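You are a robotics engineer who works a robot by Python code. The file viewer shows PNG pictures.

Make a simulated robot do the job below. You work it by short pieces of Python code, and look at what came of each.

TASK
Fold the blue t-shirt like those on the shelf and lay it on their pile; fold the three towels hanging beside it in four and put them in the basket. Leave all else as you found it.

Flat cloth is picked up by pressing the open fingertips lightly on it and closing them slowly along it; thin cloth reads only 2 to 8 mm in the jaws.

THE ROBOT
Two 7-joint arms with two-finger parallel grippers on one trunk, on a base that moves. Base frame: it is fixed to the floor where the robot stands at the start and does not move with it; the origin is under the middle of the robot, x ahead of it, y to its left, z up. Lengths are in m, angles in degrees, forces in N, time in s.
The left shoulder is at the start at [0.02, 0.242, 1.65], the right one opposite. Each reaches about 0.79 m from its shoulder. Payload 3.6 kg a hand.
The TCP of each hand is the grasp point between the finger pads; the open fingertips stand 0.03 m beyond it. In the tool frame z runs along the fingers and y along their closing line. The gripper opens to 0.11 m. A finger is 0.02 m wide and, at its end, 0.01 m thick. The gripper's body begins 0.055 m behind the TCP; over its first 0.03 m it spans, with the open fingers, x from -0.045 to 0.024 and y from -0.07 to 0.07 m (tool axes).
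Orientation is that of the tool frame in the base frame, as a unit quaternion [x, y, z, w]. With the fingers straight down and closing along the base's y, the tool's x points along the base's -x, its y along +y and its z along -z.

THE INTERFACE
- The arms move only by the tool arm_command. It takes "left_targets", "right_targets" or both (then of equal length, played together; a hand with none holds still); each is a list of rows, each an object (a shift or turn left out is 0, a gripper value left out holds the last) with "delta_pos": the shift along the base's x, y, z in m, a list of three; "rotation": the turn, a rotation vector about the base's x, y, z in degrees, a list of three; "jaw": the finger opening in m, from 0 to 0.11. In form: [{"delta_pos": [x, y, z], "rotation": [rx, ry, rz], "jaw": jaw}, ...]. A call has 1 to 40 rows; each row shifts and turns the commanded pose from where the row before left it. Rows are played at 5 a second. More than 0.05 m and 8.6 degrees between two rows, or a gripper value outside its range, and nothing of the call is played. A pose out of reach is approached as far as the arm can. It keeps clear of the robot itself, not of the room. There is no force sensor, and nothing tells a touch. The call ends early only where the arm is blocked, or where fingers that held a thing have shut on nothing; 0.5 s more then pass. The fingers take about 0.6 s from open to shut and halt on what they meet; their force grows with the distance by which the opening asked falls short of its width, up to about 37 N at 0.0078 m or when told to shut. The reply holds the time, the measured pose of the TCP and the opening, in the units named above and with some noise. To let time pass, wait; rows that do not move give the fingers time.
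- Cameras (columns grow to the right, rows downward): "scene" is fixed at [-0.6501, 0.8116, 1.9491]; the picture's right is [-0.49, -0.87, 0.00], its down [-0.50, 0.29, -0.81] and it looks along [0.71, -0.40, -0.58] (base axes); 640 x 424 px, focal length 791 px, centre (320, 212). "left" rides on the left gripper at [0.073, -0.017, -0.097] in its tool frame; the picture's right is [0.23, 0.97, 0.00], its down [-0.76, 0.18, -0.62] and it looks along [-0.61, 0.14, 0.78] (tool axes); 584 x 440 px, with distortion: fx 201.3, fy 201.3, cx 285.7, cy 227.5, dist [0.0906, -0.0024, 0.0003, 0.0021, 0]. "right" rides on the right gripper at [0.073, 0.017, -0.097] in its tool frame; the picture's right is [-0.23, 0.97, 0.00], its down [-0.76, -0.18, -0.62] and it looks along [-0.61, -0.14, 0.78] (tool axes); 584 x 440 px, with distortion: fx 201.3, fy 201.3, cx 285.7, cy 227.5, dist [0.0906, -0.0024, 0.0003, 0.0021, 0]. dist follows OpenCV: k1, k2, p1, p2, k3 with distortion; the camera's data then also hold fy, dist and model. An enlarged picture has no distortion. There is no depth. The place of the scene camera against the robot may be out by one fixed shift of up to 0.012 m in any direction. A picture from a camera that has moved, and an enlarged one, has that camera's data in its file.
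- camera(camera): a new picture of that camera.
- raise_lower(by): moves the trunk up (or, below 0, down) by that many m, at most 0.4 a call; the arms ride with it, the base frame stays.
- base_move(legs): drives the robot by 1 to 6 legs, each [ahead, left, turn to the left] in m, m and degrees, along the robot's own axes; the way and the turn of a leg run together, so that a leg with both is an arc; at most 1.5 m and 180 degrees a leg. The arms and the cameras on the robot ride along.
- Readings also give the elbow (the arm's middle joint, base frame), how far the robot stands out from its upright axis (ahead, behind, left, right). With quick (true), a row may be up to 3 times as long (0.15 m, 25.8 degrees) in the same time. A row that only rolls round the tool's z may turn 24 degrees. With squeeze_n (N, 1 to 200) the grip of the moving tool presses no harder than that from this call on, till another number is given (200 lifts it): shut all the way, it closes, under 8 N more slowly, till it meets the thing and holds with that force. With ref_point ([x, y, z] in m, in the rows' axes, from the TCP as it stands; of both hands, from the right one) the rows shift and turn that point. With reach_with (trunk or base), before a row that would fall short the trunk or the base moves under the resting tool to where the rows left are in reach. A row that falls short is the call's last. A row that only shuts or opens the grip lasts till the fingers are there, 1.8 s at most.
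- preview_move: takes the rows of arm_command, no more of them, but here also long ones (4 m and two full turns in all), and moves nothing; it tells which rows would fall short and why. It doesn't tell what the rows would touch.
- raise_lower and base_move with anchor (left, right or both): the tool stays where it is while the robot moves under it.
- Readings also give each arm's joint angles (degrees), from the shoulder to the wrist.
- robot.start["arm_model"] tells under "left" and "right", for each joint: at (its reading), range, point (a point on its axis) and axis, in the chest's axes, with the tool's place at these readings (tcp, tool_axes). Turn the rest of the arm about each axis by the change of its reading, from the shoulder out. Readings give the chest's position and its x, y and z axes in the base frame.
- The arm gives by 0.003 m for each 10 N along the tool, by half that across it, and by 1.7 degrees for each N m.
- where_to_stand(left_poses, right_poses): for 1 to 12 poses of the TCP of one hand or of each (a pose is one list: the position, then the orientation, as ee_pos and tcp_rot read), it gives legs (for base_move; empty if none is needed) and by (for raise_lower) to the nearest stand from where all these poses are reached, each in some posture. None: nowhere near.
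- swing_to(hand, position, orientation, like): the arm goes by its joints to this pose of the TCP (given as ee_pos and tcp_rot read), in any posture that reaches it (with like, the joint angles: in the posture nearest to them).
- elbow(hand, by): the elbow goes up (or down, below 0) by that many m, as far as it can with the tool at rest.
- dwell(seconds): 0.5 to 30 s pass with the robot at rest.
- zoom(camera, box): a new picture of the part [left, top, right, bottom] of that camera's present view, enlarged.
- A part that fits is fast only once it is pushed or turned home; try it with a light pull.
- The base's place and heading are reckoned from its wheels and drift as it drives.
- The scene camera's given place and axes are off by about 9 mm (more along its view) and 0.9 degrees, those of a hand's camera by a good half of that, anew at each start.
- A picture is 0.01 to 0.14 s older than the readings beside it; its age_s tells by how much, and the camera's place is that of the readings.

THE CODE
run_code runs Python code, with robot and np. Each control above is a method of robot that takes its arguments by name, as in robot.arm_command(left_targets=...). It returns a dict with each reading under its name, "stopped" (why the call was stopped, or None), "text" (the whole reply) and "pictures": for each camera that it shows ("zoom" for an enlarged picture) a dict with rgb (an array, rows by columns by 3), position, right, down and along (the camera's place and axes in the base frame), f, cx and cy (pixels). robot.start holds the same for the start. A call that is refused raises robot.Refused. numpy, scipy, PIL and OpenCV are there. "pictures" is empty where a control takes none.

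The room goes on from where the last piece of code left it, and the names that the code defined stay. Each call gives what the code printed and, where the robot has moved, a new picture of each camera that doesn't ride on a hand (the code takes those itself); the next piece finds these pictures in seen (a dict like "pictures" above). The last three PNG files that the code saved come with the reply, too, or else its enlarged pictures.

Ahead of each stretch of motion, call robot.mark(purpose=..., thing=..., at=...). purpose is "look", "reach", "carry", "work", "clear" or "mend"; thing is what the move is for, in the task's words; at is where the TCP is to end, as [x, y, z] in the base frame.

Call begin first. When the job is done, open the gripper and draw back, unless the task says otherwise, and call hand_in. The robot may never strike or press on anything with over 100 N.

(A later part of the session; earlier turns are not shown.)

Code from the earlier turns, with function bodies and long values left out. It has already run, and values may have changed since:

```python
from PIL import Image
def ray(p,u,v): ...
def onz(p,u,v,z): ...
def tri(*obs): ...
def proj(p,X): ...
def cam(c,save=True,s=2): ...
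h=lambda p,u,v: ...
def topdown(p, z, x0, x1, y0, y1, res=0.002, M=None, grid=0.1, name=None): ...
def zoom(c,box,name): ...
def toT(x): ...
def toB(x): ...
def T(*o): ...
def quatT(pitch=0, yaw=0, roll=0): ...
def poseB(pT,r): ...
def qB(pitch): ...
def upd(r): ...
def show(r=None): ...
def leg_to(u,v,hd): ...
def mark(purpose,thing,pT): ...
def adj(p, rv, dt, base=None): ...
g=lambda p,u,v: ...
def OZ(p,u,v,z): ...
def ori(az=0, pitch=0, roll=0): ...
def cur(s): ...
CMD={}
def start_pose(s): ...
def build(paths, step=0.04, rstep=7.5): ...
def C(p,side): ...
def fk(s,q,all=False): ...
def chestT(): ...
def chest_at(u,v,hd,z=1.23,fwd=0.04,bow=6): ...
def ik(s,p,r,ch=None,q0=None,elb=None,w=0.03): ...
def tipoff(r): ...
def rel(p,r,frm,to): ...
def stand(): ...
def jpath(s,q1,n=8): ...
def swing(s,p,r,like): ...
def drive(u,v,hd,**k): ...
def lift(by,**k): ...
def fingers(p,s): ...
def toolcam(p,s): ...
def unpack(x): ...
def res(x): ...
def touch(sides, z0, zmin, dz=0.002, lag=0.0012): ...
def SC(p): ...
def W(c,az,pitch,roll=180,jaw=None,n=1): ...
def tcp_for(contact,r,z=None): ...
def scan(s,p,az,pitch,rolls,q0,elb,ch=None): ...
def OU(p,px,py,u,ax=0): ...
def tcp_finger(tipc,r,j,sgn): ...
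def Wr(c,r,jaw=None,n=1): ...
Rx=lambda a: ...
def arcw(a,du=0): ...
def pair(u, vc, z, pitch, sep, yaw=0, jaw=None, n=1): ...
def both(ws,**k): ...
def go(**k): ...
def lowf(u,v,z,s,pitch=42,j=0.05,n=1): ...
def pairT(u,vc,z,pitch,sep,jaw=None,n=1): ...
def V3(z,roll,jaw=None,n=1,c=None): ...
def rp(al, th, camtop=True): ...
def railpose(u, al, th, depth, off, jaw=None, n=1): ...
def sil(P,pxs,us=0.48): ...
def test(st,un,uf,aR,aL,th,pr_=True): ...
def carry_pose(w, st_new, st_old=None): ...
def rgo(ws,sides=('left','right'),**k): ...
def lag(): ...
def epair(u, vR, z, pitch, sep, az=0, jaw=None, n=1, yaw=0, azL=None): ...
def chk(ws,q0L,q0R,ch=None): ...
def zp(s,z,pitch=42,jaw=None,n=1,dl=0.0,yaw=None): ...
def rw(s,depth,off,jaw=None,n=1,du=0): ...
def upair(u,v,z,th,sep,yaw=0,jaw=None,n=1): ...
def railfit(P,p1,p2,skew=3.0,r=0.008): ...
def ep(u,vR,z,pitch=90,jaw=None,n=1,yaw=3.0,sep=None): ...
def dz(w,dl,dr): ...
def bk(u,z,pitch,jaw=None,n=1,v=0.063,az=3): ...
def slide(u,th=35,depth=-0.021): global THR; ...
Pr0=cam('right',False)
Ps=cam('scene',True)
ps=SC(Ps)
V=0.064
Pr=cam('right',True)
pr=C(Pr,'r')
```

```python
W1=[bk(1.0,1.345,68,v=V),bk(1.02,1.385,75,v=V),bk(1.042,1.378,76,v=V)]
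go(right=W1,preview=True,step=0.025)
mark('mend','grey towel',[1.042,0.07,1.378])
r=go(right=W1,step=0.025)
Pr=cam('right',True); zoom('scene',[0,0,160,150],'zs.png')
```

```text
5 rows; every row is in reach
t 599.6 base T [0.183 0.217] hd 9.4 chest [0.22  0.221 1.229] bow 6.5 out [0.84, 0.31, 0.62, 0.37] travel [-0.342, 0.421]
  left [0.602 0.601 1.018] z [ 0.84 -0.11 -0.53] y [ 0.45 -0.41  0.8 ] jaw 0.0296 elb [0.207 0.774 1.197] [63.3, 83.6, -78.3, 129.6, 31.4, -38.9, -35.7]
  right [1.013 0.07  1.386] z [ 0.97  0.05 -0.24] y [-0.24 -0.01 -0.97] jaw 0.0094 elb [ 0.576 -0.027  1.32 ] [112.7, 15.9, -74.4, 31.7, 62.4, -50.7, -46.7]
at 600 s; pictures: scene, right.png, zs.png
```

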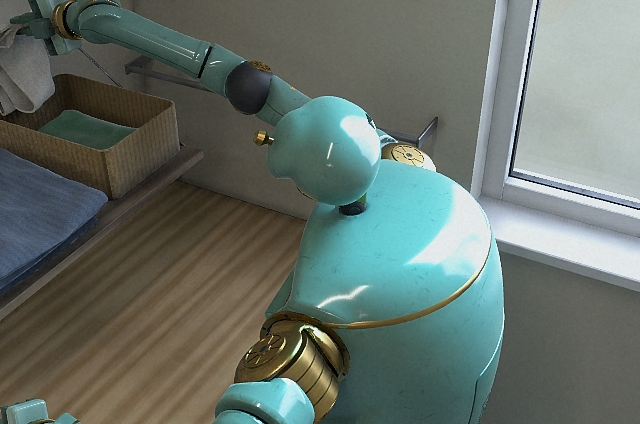

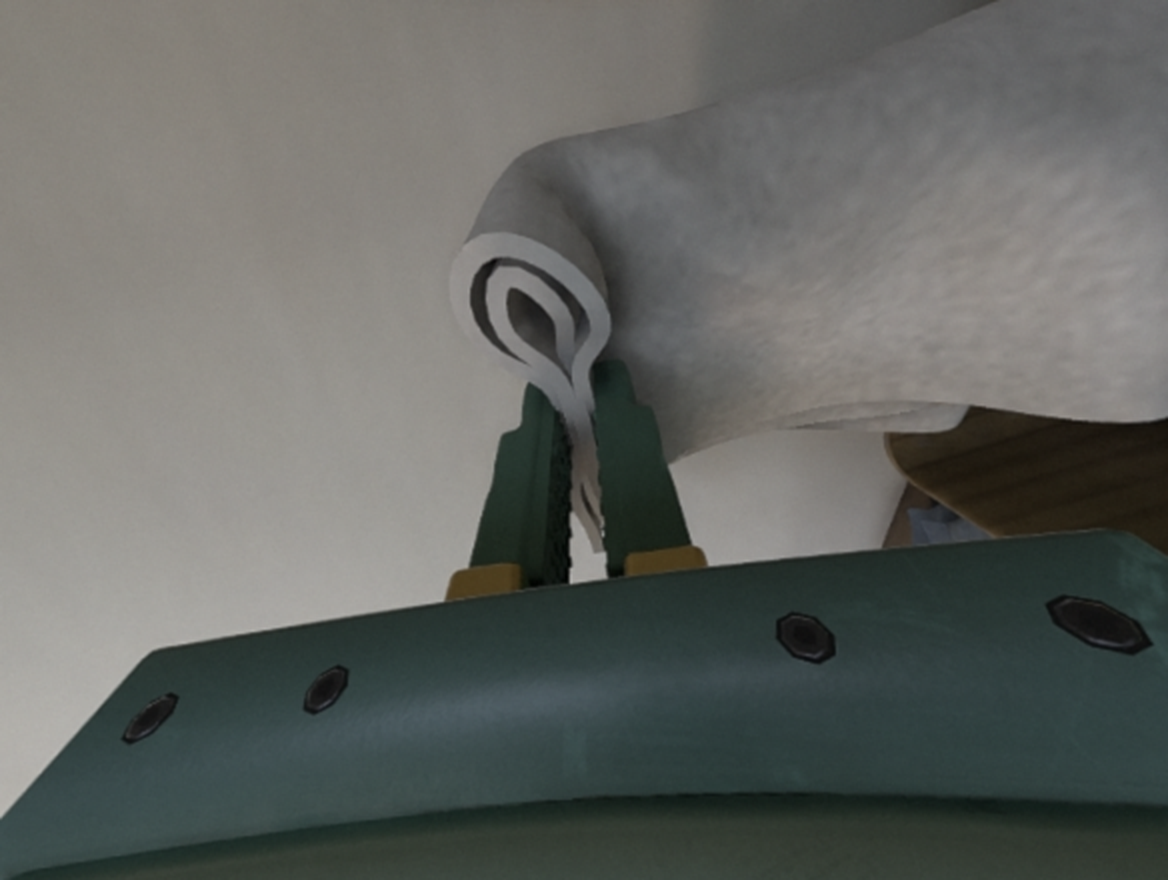

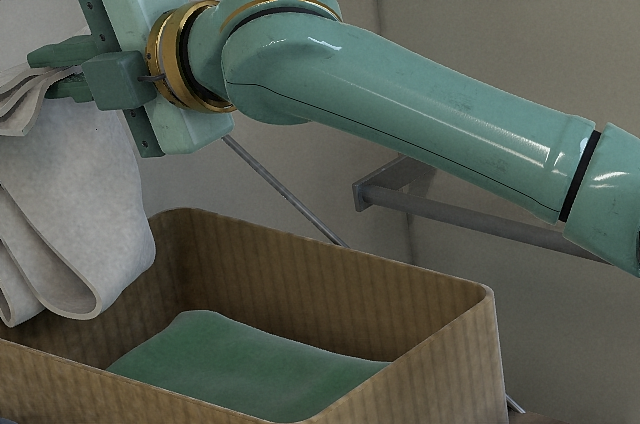

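```python
Pz=zoom('scene',[0,0,160,150],'zs.png'); Pr=cam('right',True)
print(type(Pz))
pz=SC(Pz) if isinstance(Pz,dict) else None
for x,y,v in ((85,318,0.095),(10,326,0.115),(153,262,0.0)):
    print(OU(pz,x,y,v,1))
pr=C(Pr,'r')
print(T((pz,10,326),h(pr,955,430)))
print(T((pz,85,318),h(pr,1166,420)))
```

```text
<class 'dict'>
[1.0075 0.095  1.224 ]
[1.0607 0.115  1.2136]
[1.0376 0.     1.2172]
(array([1.031, 0.139, 1.234]), [0.0018, 0.0018])
(array([0.992, 0.108, 1.234]), [0.0, 0.0])
at 600 s; pictures: zs.png, right.png
```

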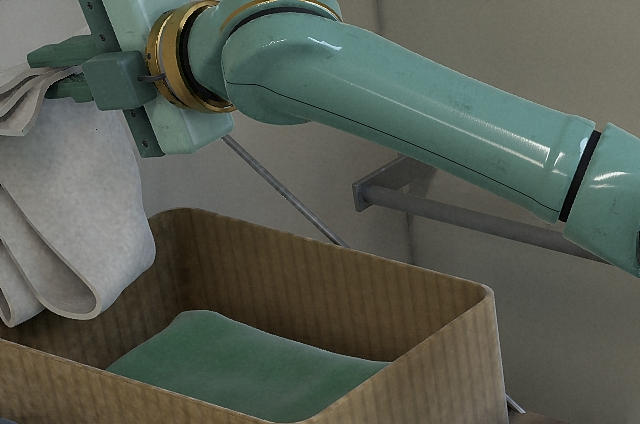

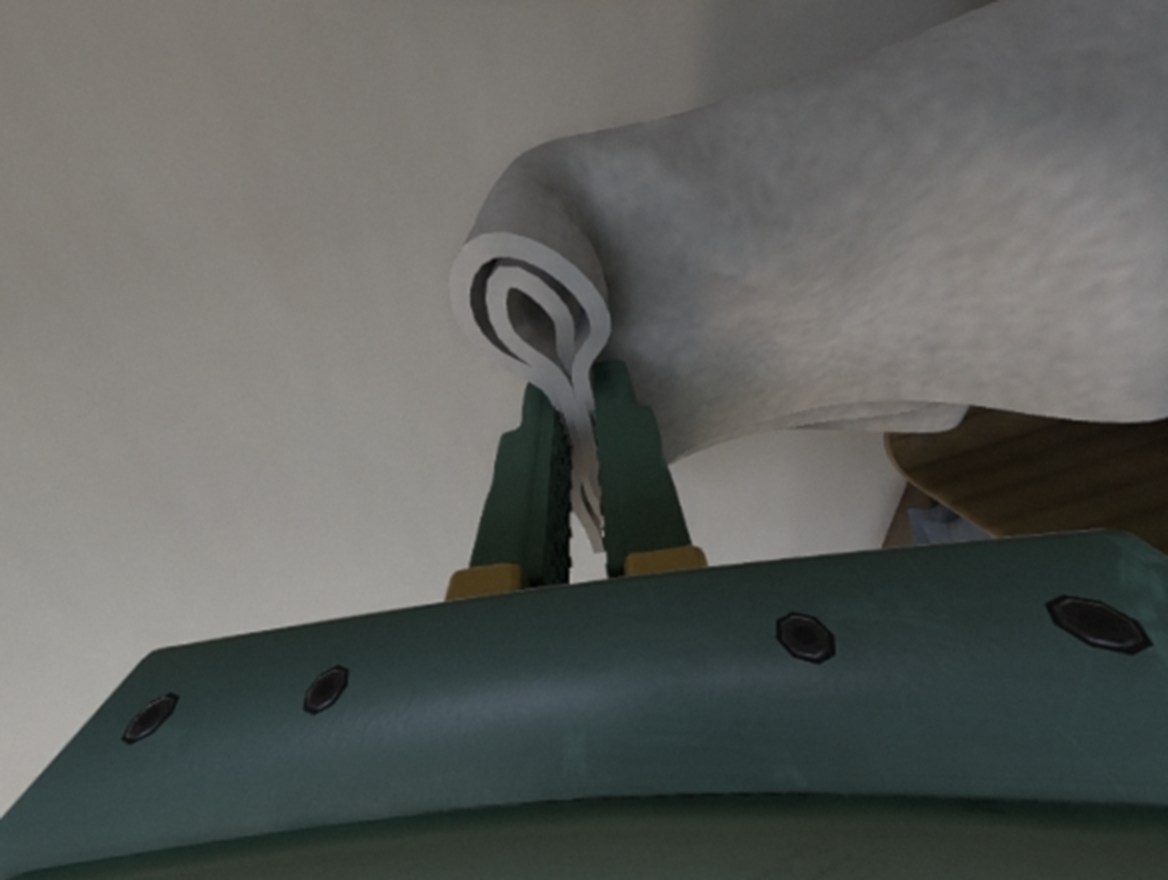

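```python
mark('mend','grey towel',[1.015,0.069,1.362])
r=go(right=[bk(1.015,1.362,66,v=V,az=-3)],step=0.02,rstep=4)
Pz=zoom('scene',[0,20,160,150],'zs.png'); Pr=cam('right',True)
```

```text
t 601.0 base T [0.183 0.217] hd 9.4 chest [0.219 0.221 1.229] bow 6.5 out [0.81, 0.31, 0.62, 0.36] travel [-0.342, 0.421]
  left [0.602 0.602 1.018] z [ 0.84 -0.11 -0.53] y [ 0.45 -0.41  0.8 ] jaw 0.0296 elb [0.207 0.774 1.197] [63.3, 83.6, -78.3, 129.6, 31.4, -38.9, -35.7]
  right [0.988 0.071 1.375] z [ 0.91 -0.05 -0.41] y [-0.4   0.02 -0.91] jaw 0.0094 elb [ 0.573 -0.022  1.329] [114.3, 14.9, -73.4, 34.4, 66.5, -69.3, -36.7]
at 601 s; pictures: scene, zs.png, right.png
```

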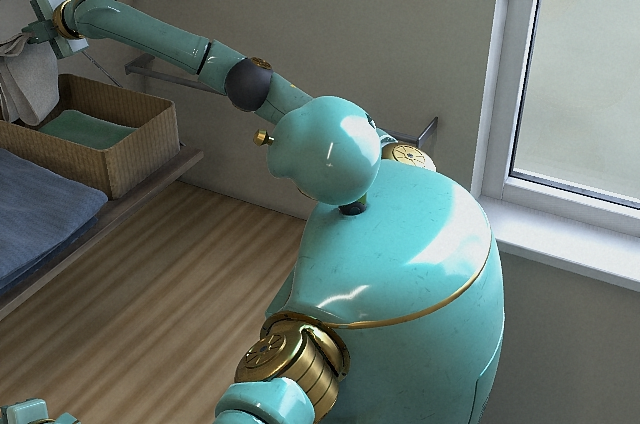

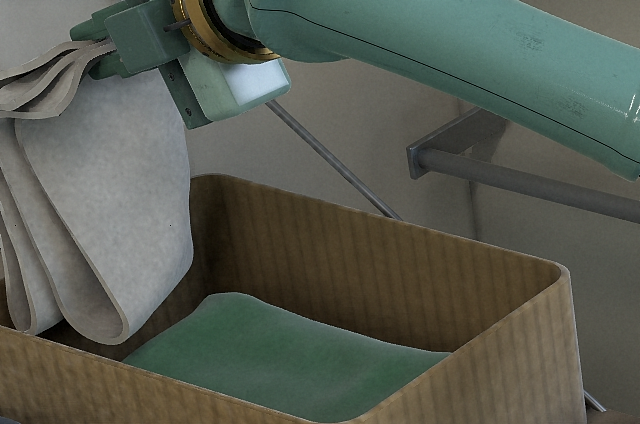

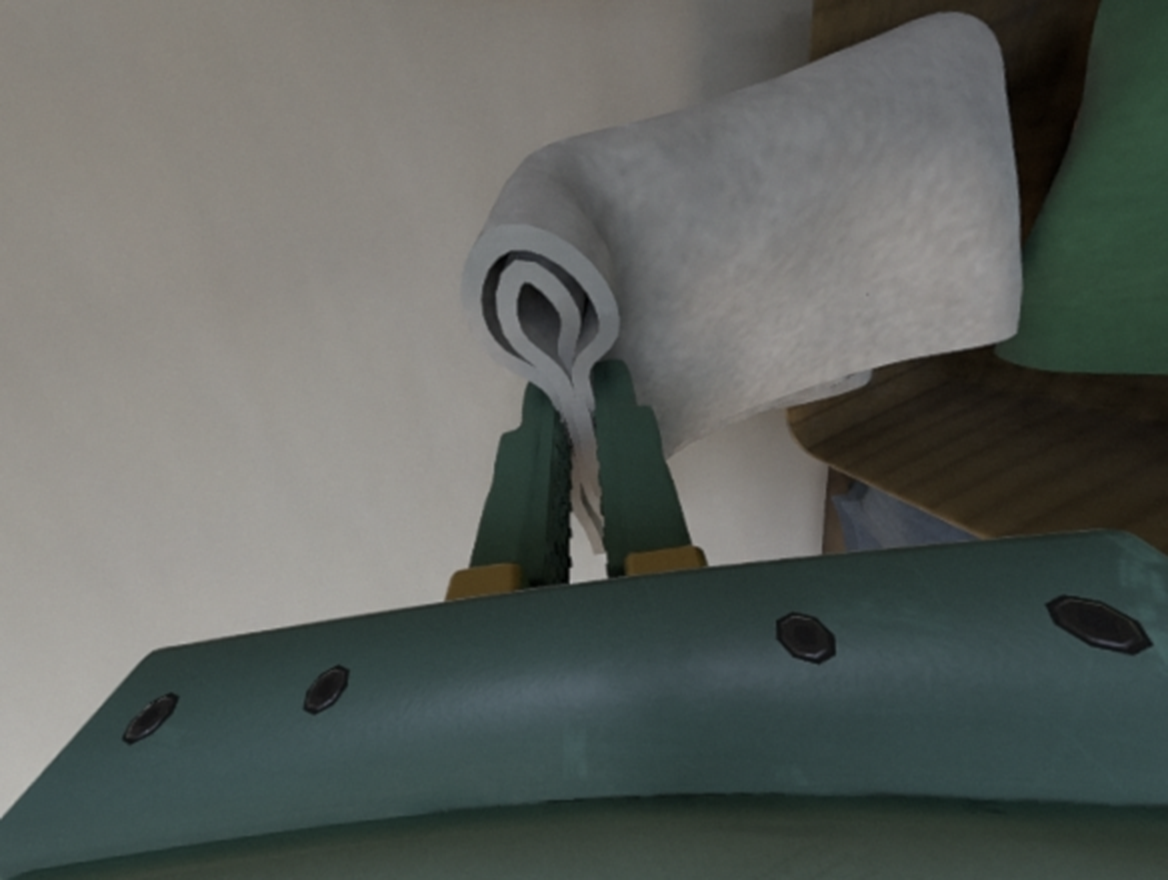

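```python
pz=SC(Pz);pr=C(Pr,'r')
print('lower loop L',T((pz,118,343),h(pr,1017,333)))
print('upper loop L',T((pz,30,333),h(pr,868,383)))
print('lower R',T((pz,190,263),h(pr,985,22)))
for x,y in ((1017,333),(1018,200),(1000,45)): print(OZ(*h(pr,x,y),1.2),OZ(*h(pr,x,y),1.185))
for x,y in ((1000,352),(1025,245),(1080,110),(1100,3)): print('green',OZ(*h(pr,x,y),1.175))
for x,y in ((812,3),(790,415)): print('rim',OZ(*h(pr,x,y),1.235))
```

```text
lower loop L (array([0.989, 0.104, 1.206]), [0.0014, 0.0014])
upper loop L (array([1.028, 0.133, 1.217]), [0.0015, 0.0015])
lower R (array([1.021, 0.014, 1.211]), [0.0042, 0.0042])
[0.993 0.108 1.2  ] [1.    0.116 1.185]
[1.007 0.065 1.2  ] [1.015 0.069 1.185]
[1.026 0.023 1.2  ] [1.036 0.023 1.185]
green [1.007 0.13  1.175]
green [1.013 0.087 1.175]
green [1.014 0.047 1.175]
green [1.02  0.022 1.175]
rim [ 1.064 -0.006  1.235]
rim [1.055 0.155 1.235]
at 601 s; pictures: none, as the robot has not moved
```

```python
am=robot.start['arm_model']['right']
print({k:(v if k!='joints' else [ (j['point'],j['range']) for j in v]) for k,v in am.items()} if isinstance(am,dict) else am)
for u,z in ((1.015,1.36),(1.022,1.35),(1.025,1.34)):
  for p in (55,50,45,40,35):
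    print(u,z,p,end=' ');go(right=[bk(u,z,p,v=V,az=-1)],preview=True)
```

```text
{'at': [53.06, 27.23, -79.07, 109.11, 95.31, -115.03, 115.86], 'range': [[-66.0, 170.0], [-23.0, 147.0], [-147.0, 147.0], [2.0, 144.0], [-164.0, 164.0], [-164.0, 164.0], [-172.0, 172.0]], 'point': [[0.0194, -0.1738, 0.0002], [0.0194, -0.2419, 0.0002], [0.086, -0.2847, -0.0498], [0.255, -0.3591, -0.1699], [0.2989, -0.2736, -0.1799], [0.3408, -0.0827, -0.1675], [0.3406, -0.0828, -0.2225]], 'axis': [[0.0, -1.0, -0.0001], [-0.6007, 0.0001, -0.7995], [0.7109, -0.4574, -0.5342], [0.5204, -0.1687, 0.8371], [0.2142, 0.9747, 0.0632], [0.7782, 0.3749, -0.5039], [-0.0033, -0.0032, -1.0]], 'slides': [False, False, False, False, False, False, False], 'tcp': [0.3402, -0.0833, -0.3575], 'tool_axes': [[-1.0, 0.0016, 0.0033], [0.0016, 1.0, -0.0032], [-0.0033, -0.0032, -1.0]]}
1.015 1.36 55 2 rows; right hand would fall short: row 2 (row 2: the arm is stretched; short by 0.003 m and 5.0 degrees; the last pose is in reach with the trunk moved by 0.15 m; with reach_with the robot looks for a place from which the rows are in reach)
1.015 1.36 50 3 rows; right hand would fall short: row 2, 3 (row 2: the arm is stretched; short by 0.003 m and 5.0 degrees; no clear posture reaches the last pose from here; it does with the base 0.1 m ahead and 0.0 to the left; with reach_with the robot looks for a place from which the rows are in reach)
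1.015 1.36 45 3 rows; right hand would fall short: row 2, 3 (row 2: the arm is stretched; short by 0.004 m and 7.0 degrees; no clear posture reaches the last pose from here; it does with the base 0.1 m ahead and 0.0 to the left and the trunk moved by 0.15; with reach_with the robot looks for a place from which the rows are in reach)
1.015 1.36 40 4 rows; right hand would fall short: row 2, 3, 4 (row 2: the arm is stretched; short by 0.004 m and 6.0 degrees; no clear posture reaches the last pose from here; it does with the base 0.1 m ahead and 0.0 to the left and the trunk moved by 0.15; with reach_with the robot looks for a place from which the rows are in reach)
1.015 1.36 35 5 rows; right hand would fall short: row 2, 3, 4, 5 (row 2: the arm is stretched; short by 0.003 m and 6.0 degrees; no clear posture reaches the last pose from here; it does with the base 0.1 m ahead and 0.0 to the left and the trunk moved by 0.3; with reach_with the robot looks for a place from which the rows are in reach)
1.022 1.35 55 2 rows; right hand would fall short: row 2 (row 2: the arm is stretched; short by 0.006 m and 5.0 degrees; no clear posture reaches the last pose from here; it does with the base 0.1 m ahead and 0.0 to the left; with reach_with the robot looks for a place from which the rows are in reach)
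1.022 1.35 50 3 rows; right hand would fall short: row 2, 3 (row 2: the arm is stretched; short by 0.004 m and 5.0 degrees; no clear posture reaches the last pose from here; it does with the base 0.1 m ahead and 0.0 to the left; with reach_with the robot looks for a place from which the rows are in reach)
1.022 1.35 45 3 rows; right hand would fall short: row 2, 3 (row 2: the arm is stretched; short by 0.005 m and 7.0 degrees; no clear posture reaches the last pose from here; it does with the base 0.1 m ahead and 0.0 to the left and the trunk moved by 0.15; with reach_with the robot looks for a place from which the rows are in reach)
1.022 1.35 40 4 rows; right hand would fall short: row 2, 3, 4 (row 2: the arm is stretched; short by 0.005 m and 6.0 degrees; no clear posture reaches the last pose from here; it does with the base 0.1 m ahead and 0.0 to the left and the trunk moved by 0.15; with reach_with the robot looks for a place from which the rows are in reach)
1.022 1.35 35 5 rows; right hand would fall short: row 2, 3, 4, 5 (row 2: the arm is stretched; short by 0.004 m and 6.0 degrees; no clear posture reaches the last pose from here; it does with the base 0.2 m ahead and 0.0 to the left; with reach_with the robot looks for a place from which the rows are in reach)
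1.025 1.34 55 2 rows; right hand would fall short: row 2 (row 2: the arm is stretched; short by 0.01 m and 5.0 degrees; no clear posture reaches the last pose from here; it does with the base 0.1 m ahead and 0.0 to the left; with reach_with the robot looks for a place from which the rows are in reach)
1.025 1.34 50 3 rows; right hand would fall short: row 2, 3 (row 2: the arm is stretched; short by 0.007 m and 5.0 degrees; no clear posture reaches the last pose from here; it does with the base 0.1 m ahead and 0.0 to the left; with reach_with the robot looks for a place from which the rows are in reach)
1.025 1.34 45 3 rows; right hand would fall short: row 2, 3 (row 2: the arm is stretched; short by 0.007 m and 7.0 degrees; no clear posture reaches the last pose from here; it does with the base 0.1 m ahead and 0.0 to the left and the trunk moved by 0.15; with reach_with the robot looks for a place from which the rows are in reach)
1.025 1.34 40 4 rows; right hand would fall short: row 2, 3, 4 (row 2: the arm is stretched; short by 0.005 m and 6.0 degrees; no clear posture reaches the last pose from here; it does with the base 0.1 m ahead and 0.0 to the left and the trunk moved by 0.15; with reach_with the robot looks for a place from which the rows are in reach)
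1.025 1.34 35 5 rows; right hand would fall short: row 2, 3, 4, 5 (row 2: the arm is stretched; short by 0.005 m and 6.0 degrees; no clear posture reaches the last pose from here; it does with the base 0.2 m ahead and 0.0 to the left; with reach_with the robot looks for a place from which the rows are in reach)
at 601 s; pictures: scene
```

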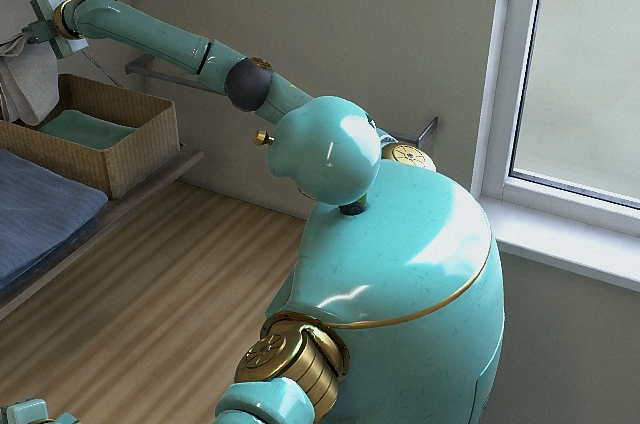

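```python
W1=[bk(1.028,1.352,70,v=V,az=-7),bk(1.029,1.328,68,v=V,az=-7)]
go(right=W1,preview=True,step=0.02)
mark('carry','grey towel',[1.029,0.07,1.328])
r=go(right=W1,step=0.02)
Pz=zoom('scene',[0,20,160,150],'zs.png'); Pr=cam('right',True)
```

```text
3 rows; every row is in reach
t 602.5 base T [0.183 0.217] hd 9.4 chest [0.219 0.22  1.228] bow 6.5 out [0.83, 0.31, 0.62, 0.35] travel [-0.342, 0.421]
  left [0.602 0.601 1.018] z [ 0.84 -0.11 -0.53] y [ 0.45 -0.41  0.8 ] jaw 0.0296 elb [0.207 0.774 1.197] [63.4, 83.6, -78.2, 129.6, 31.5, -39.0, -35.7]
  right [1.002 0.073 1.341] z [ 0.92 -0.11 -0.38] y [-0.38  0.05 -0.93] jaw 0.0094 elb [ 0.577 -0.015  1.315] [112.2, 14.0, -80.4, 34.0, 62.9, -65.1, -29.2]
at 603 s; pictures: scene, zs.png, right.png
```

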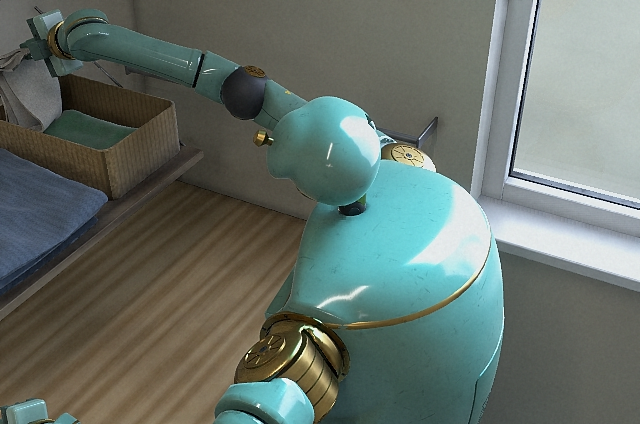

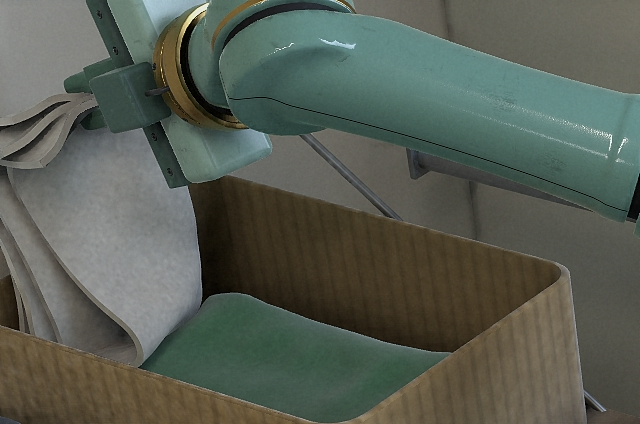

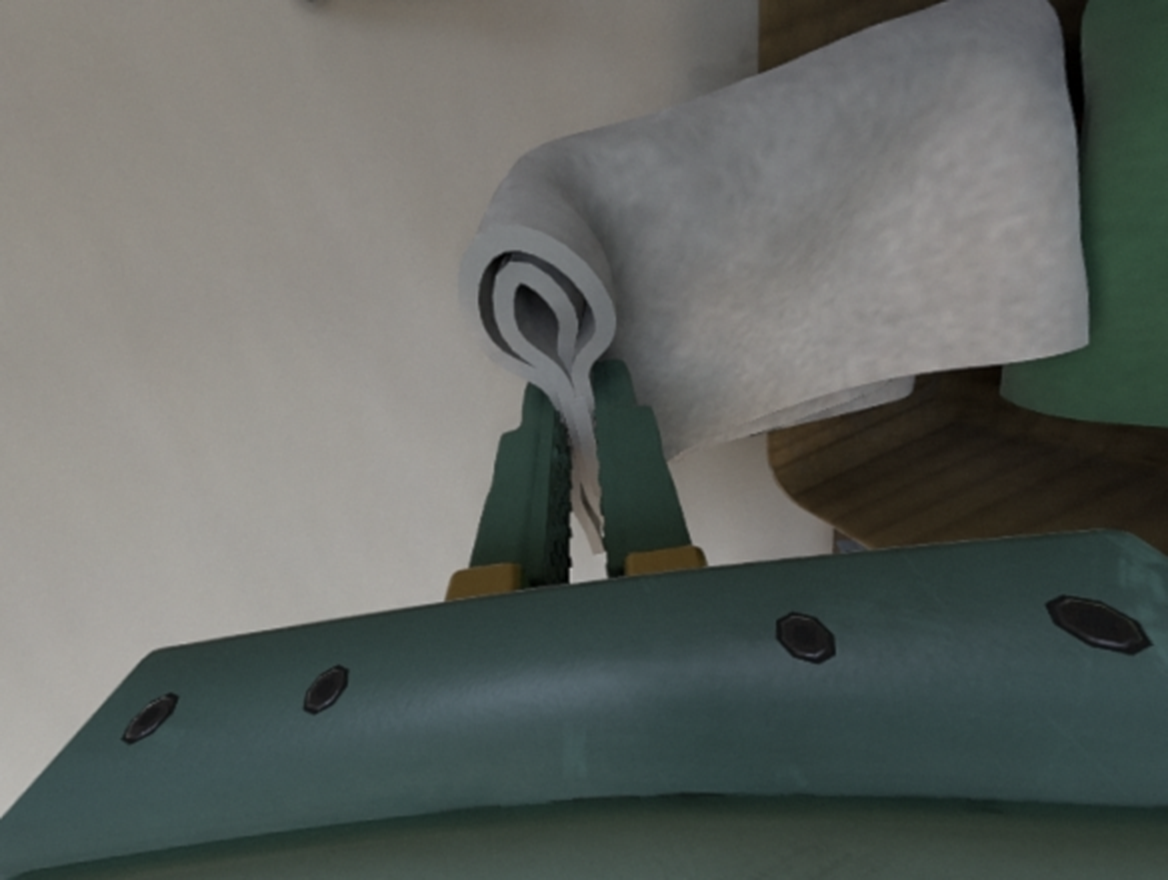

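```python
pr=C(Pr,'r');print(OZ(*h(pr,1088,343),1.182))
mark('carry','grey towel',[0.925,0.064,1.285])
r=go(right=[bk(0.995,1.324,60,v=V,az=-4),bk(0.96,1.31,51,v=V,az=0),bk(0.925,1.285,42,v=V,az=2)],step=0.02)
Pz=zoom('scene',[0,20,160,150],'zs.png'); Pr=cam('right',True)
```

```text
[0.99  0.103 1.182]
t 604.5 base T [0.183 0.217] hd 9.4 chest [0.22  0.221 1.228] bow 6.5 out [0.73, 0.31, 0.62, 0.43] travel [-0.342, 0.421]
  left [0.602 0.601 1.018] z [ 0.84 -0.11 -0.53] y [ 0.45 -0.41  0.8 ] jaw 0.0296 elb [0.207 0.774 1.197] [63.3, 83.6, -78.2, 129.6, 31.5, -39.0, -35.7]
  right [0.906 0.064 1.308] z [ 0.67  0.02 -0.74] y [-0.74 -0.02 -0.67] jaw 0.0094 elb [ 0.569 -0.088  1.312] [111.8, 27.1, -71.5, 57.9, 94.5, -101.9, -23.9]
at 605 s; pictures: scene, zs.png, right.png
```

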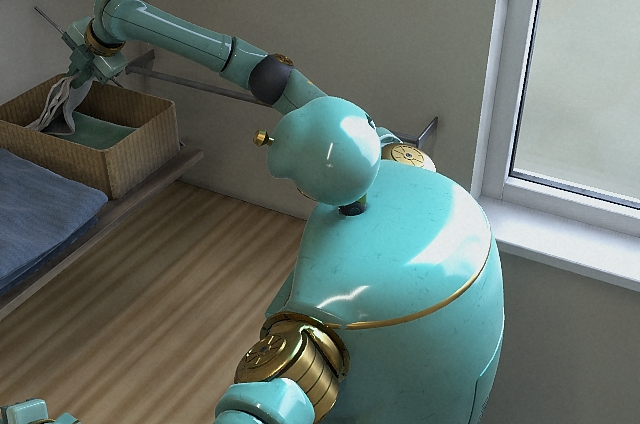

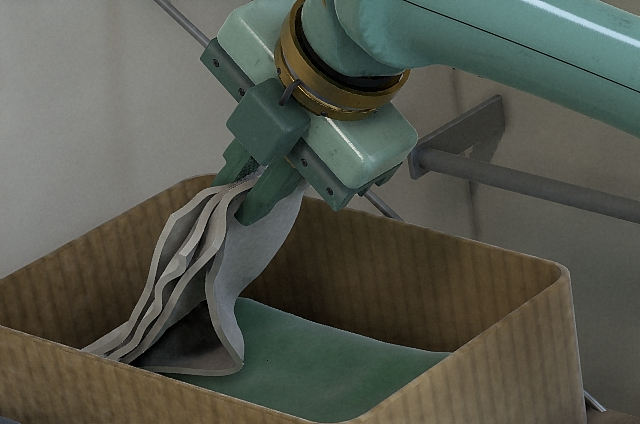

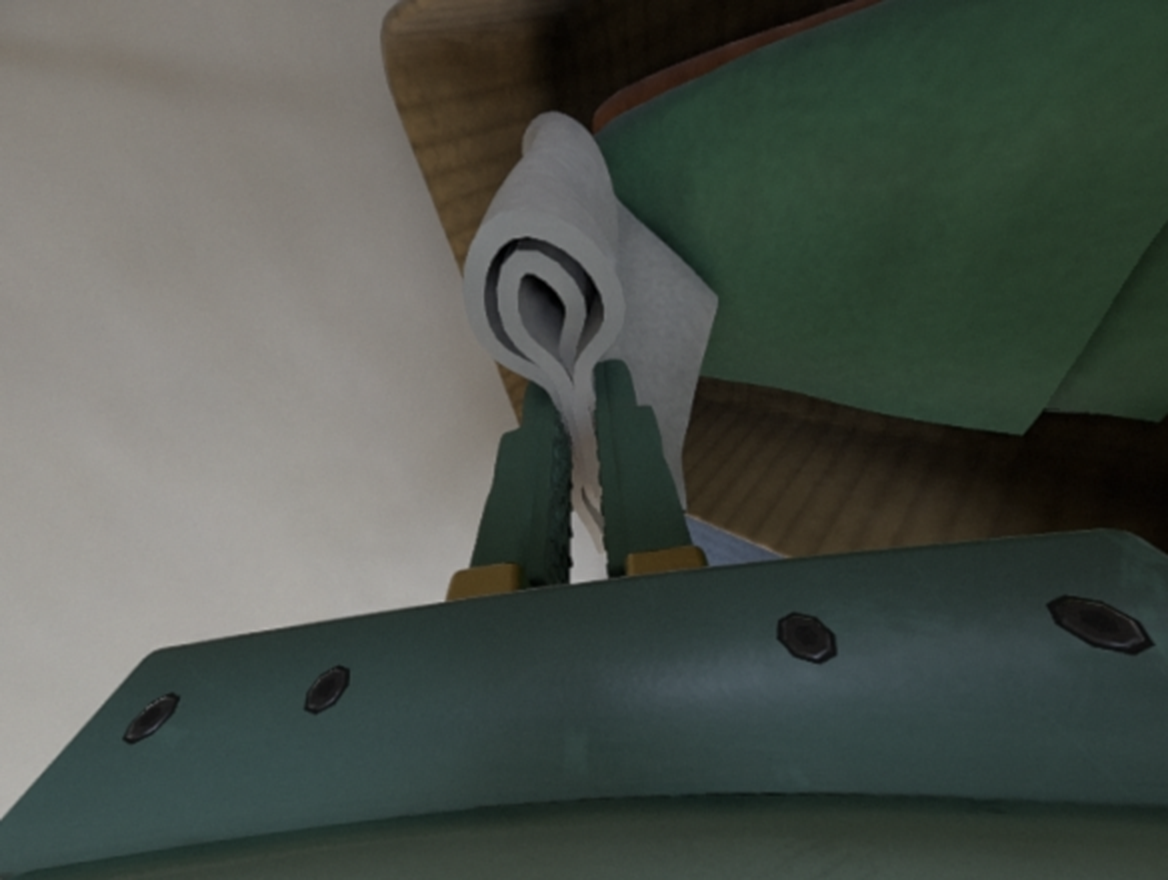

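```python
pr=C(Pr,'r');print('kink',OZ(*h(pr,717,298),1.185),'green near corners',OZ(*h(pr,1023,434),1.172),OZ(*h(pr,1160,420),1.165))
mark('carry','grey towel',[0.842,0.06,1.208])
r=go(right=[bk(0.89,1.25,32,v=V),bk(0.858,1.219,22,v=V),bk(0.842,1.208,16,v=V)],step=0.02)
Pz=zoom('scene',[0,20,200,190],'zs.png'); Pr=cam('right',True)
```

```text
kink [0.933 0.075 1.185] green near corners [0.823 0.126 1.172] [0.799 0.117 1.165]
t 606.7 base T [0.183 0.217] hd 9.4 chest [0.219 0.22  1.23 ] bow 6.4 out [0.66, 0.31, 0.62, 0.44] travel [-0.342, 0.421]
  left [0.602 0.601 1.018] z [ 0.84 -0.11 -0.53] y [ 0.45 -0.41  0.8 ] jaw 0.0296 elb [0.207 0.774 1.198] [63.1, 83.4, -78.4, 129.4, 31.0, -38.8, -35.5]
  right [0.834 0.059 1.238] z [ 0.28  0.02 -0.96] y [-0.96 -0.05 -0.28] jaw 0.0094 elb [ 0.567 -0.102  1.306] [111.1, 30.1, -77.5, 61.9, 125.9, -125.1, -9.3]
at 607 s; pictures: scene, zs.png, right.png
```

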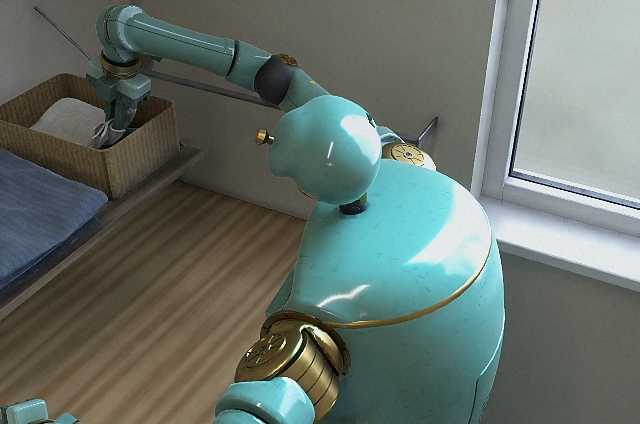

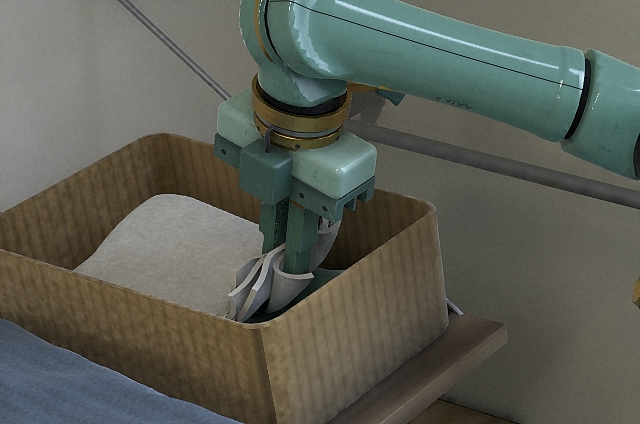

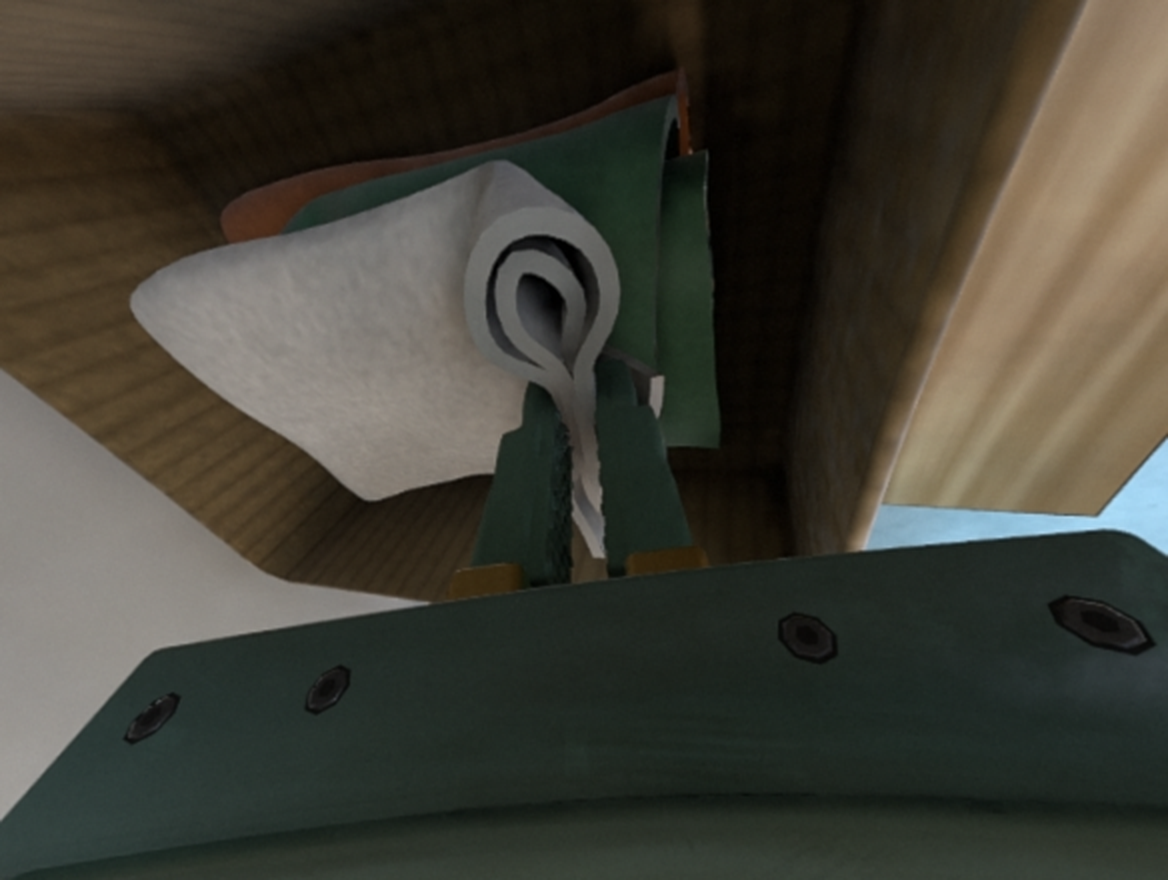

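```python
mark('clear','grey towel',[0.832,0.06,1.335])
r=go(right=[bk(0.84,1.216,15,0.04,3,v=V),bk(0.832,1.335,22,v=V)],step=0.025)
Pz=zoom('scene',[0,20,200,190],'zs.png'); Pr=cam('right',True)
```

```text
t 608.9 base T [0.183 0.217] hd 9.4 chest [0.219 0.221 1.23 ] bow 6.4 out [0.65, 0.31, 0.62, 0.41] travel [-0.342, 0.421]
  left [0.602 0.601 1.018] z [ 0.84 -0.11 -0.53] y [ 0.45 -0.41  0.8 ] jaw 0.0296 elb [0.208 0.773 1.197] [63.1, 83.4, -78.4, 129.4, 31.0, -38.8, -35.5]
  right [0.821 0.059 1.364] z [ 0.37  0.02 -0.93] y [-0.93 -0.05 -0.37] jaw 0.0403 elb [ 0.548 -0.07   1.374] [124.5, 23.1, -76.7, 48.0, 132.3, -135.2, -9.8]
at 609 s; pictures: scene, zs.png, right.png
```

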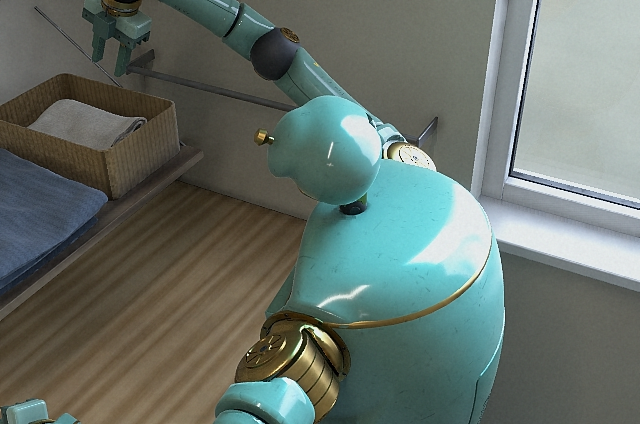

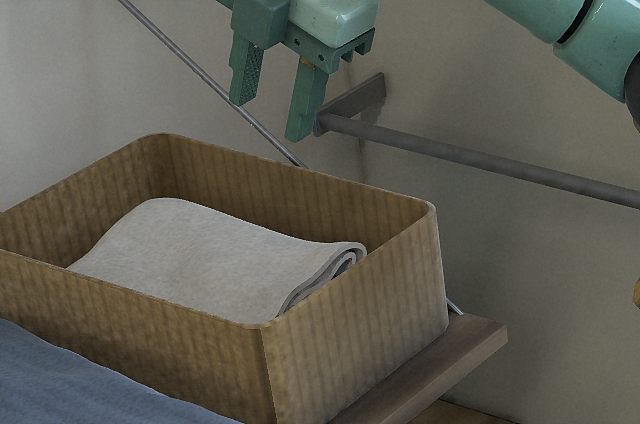

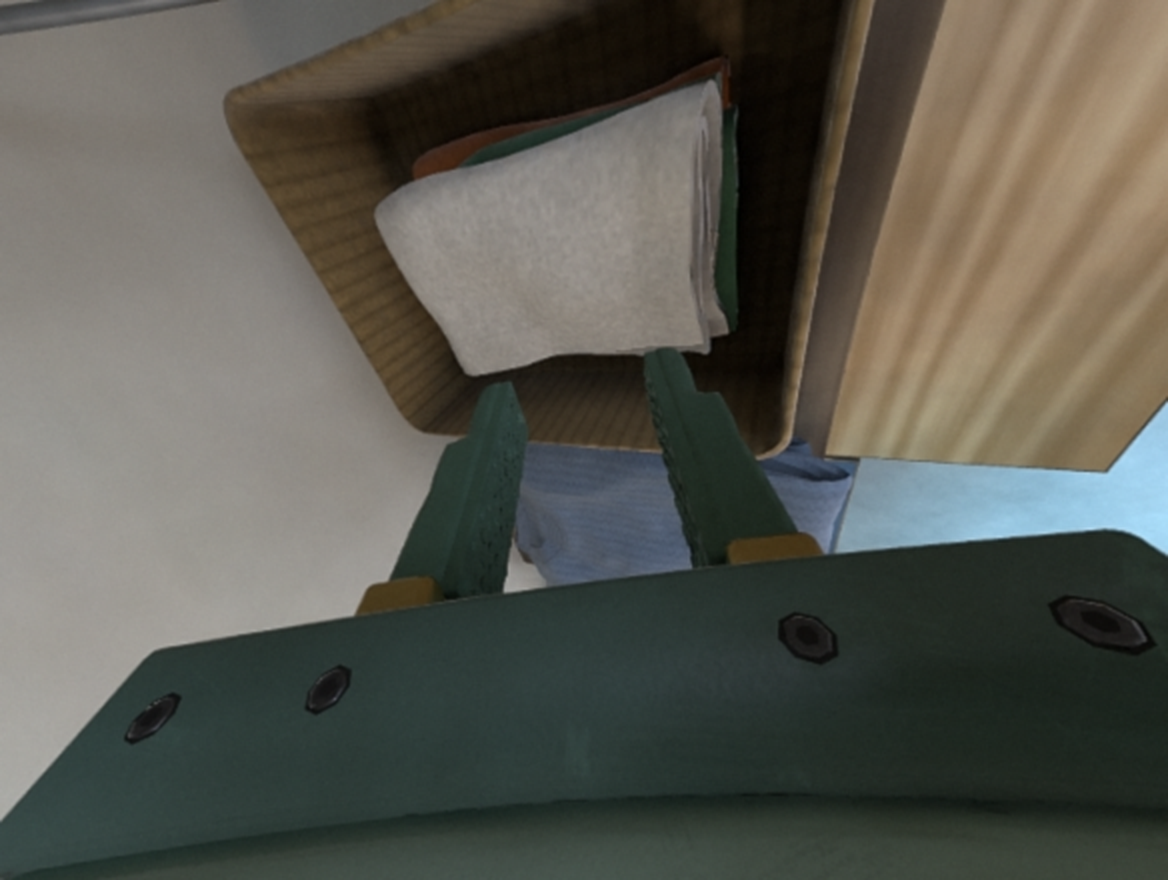

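```python
mark('clear','towels and t-shirt',[0.585,0.02,1.335])
o=robot.base_move(legs=[[-0.25,0,0]]);CMD.clear();show(o)
Pr=cam('right',True); Pl=cam('left',True); Pz=zoom('scene',[0,50,240,330],'zs.png')
```

```text
t 611.3 base T [-0.07   0.177] hd 9.1 chest [-0.027  0.183  1.23 ] bow 6.5 out [0.65, 0.31, 0.62, 0.41] travel [-0.343, 0.42]
  left [0.355 0.564 1.018] z [ 0.84 -0.11 -0.53] y [ 0.45 -0.41  0.8 ] jaw 0.0296 elb [-0.04   0.736  1.198] [63.1, 83.4, -78.4, 129.4, 31.0, -38.8, -35.5]
  right [0.575 0.023 1.364] z [ 0.37  0.02 -0.93] y [-0.93 -0.05 -0.37] jaw 0.0403 elb [ 0.302 -0.106  1.374] [124.4, 23.0, -76.7, 47.9, 132.2, -135.1, -9.8]
at 611 s; pictures: scene, right.png, left.png, zs.png
```

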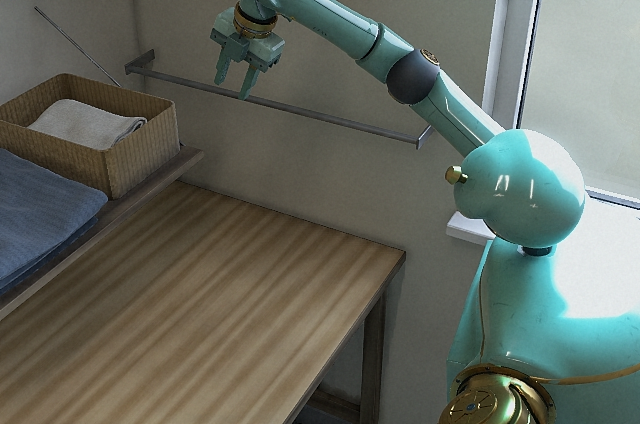

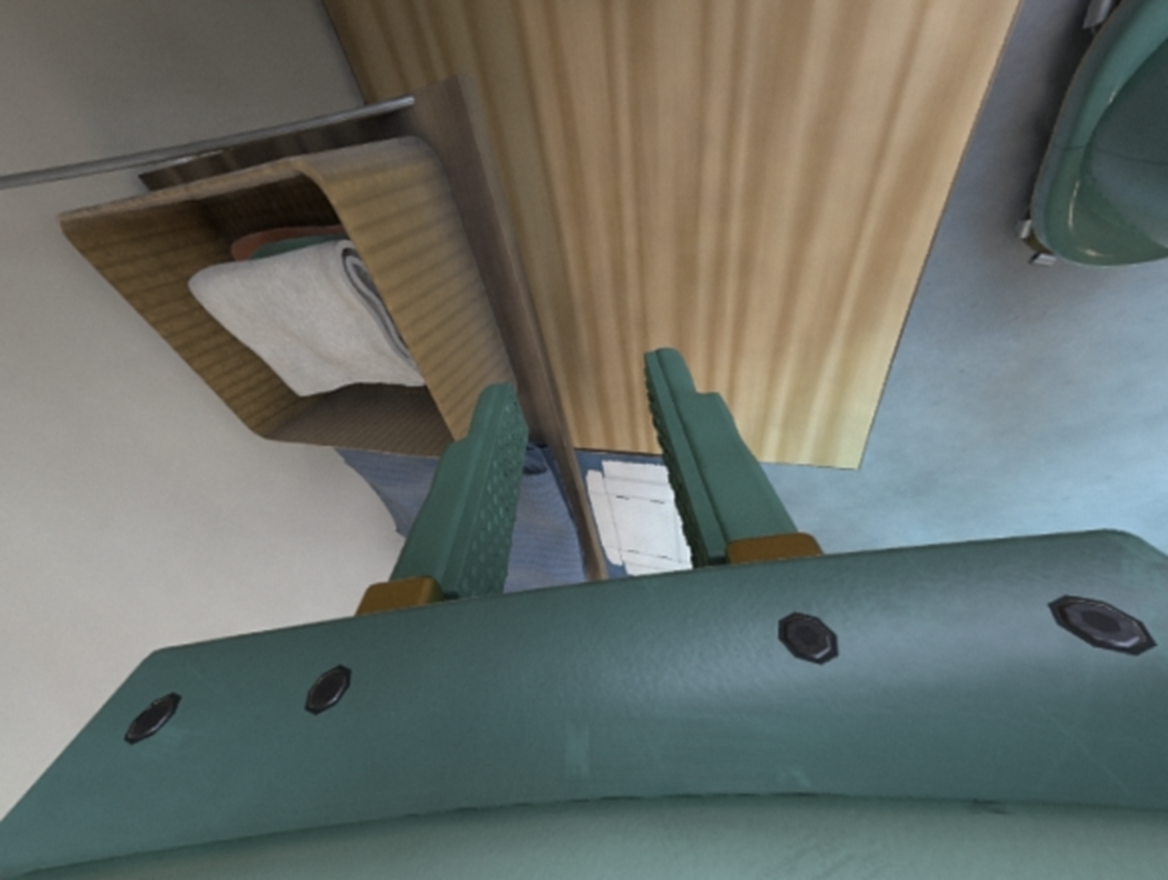

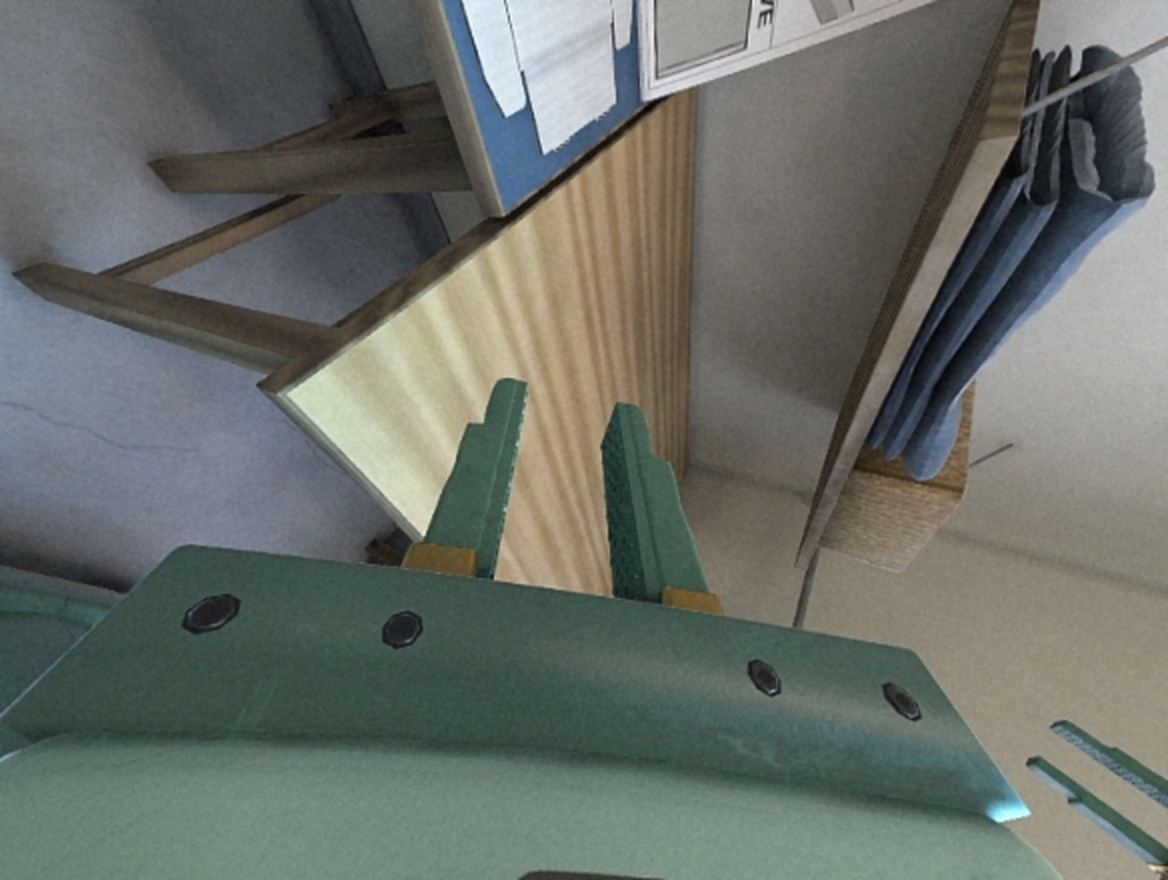

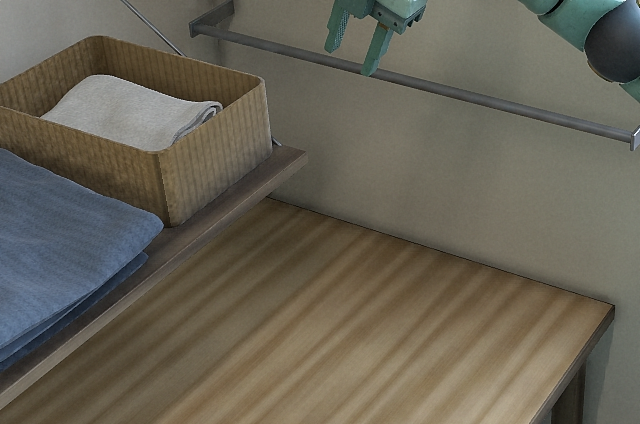

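```python
a=robot.start['pictures']['scene']['rgb']; b=cam('scene',False)['rgb']
Image.fromarray(np.vstack([a,b])).resize((960,1272),Image.LANCZOS).save('cmp.png')
Pz=zoom('left',[400,0,584,260],'zl.png')
```

```text
at 611 s; pictures: cmp.png, zl.png
```

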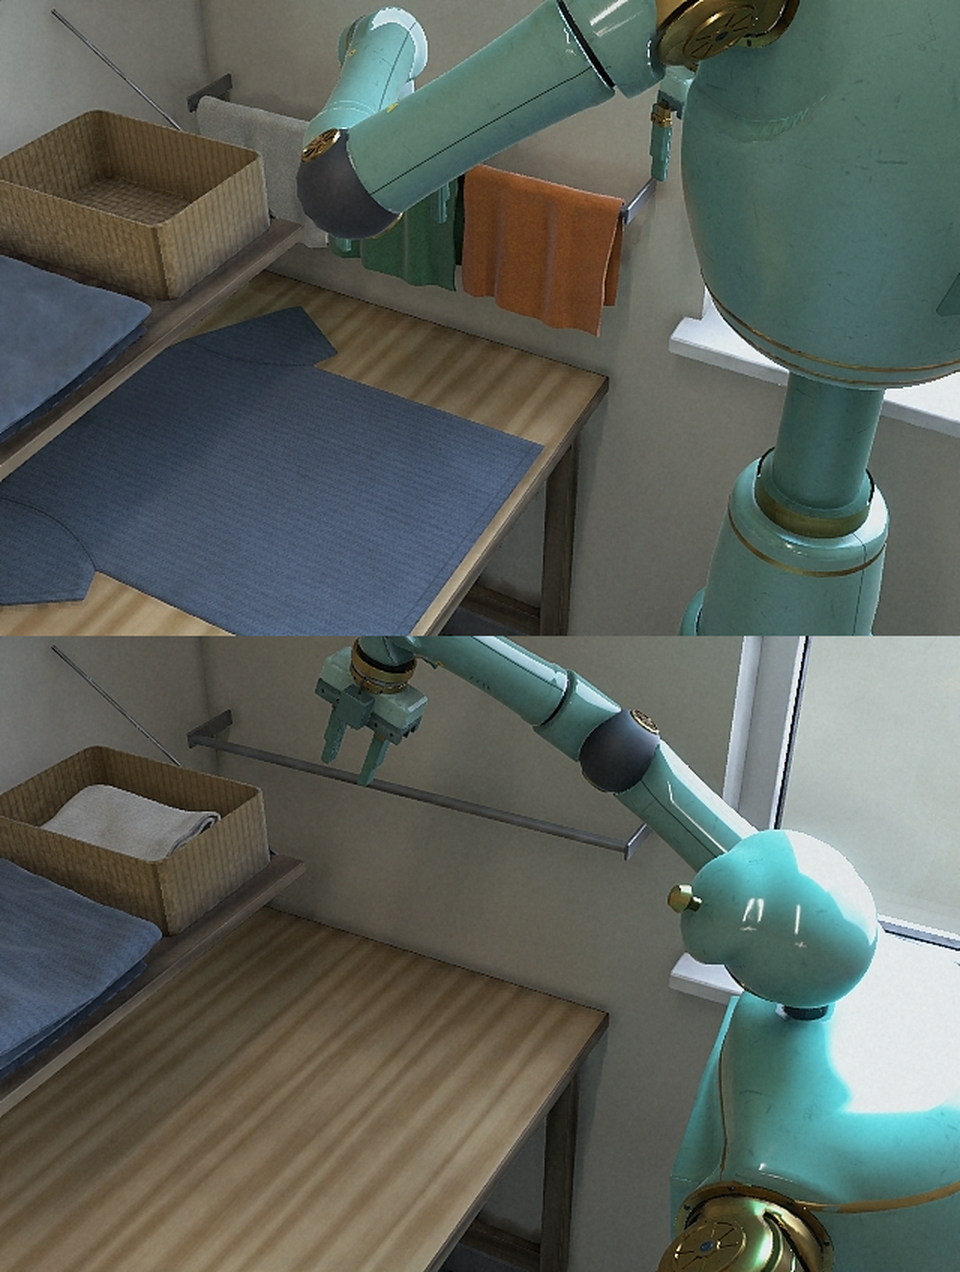

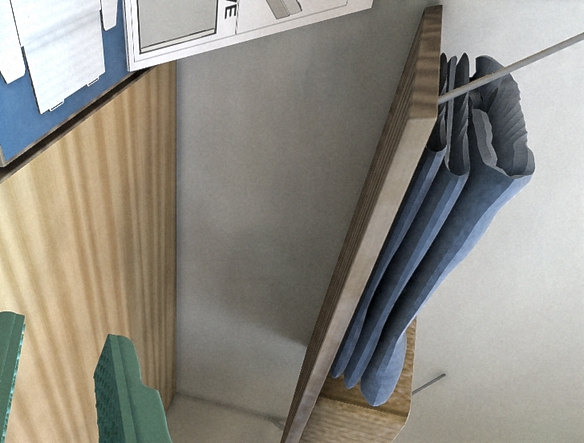

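Request:
hand_in()

```text
Handed in.
```

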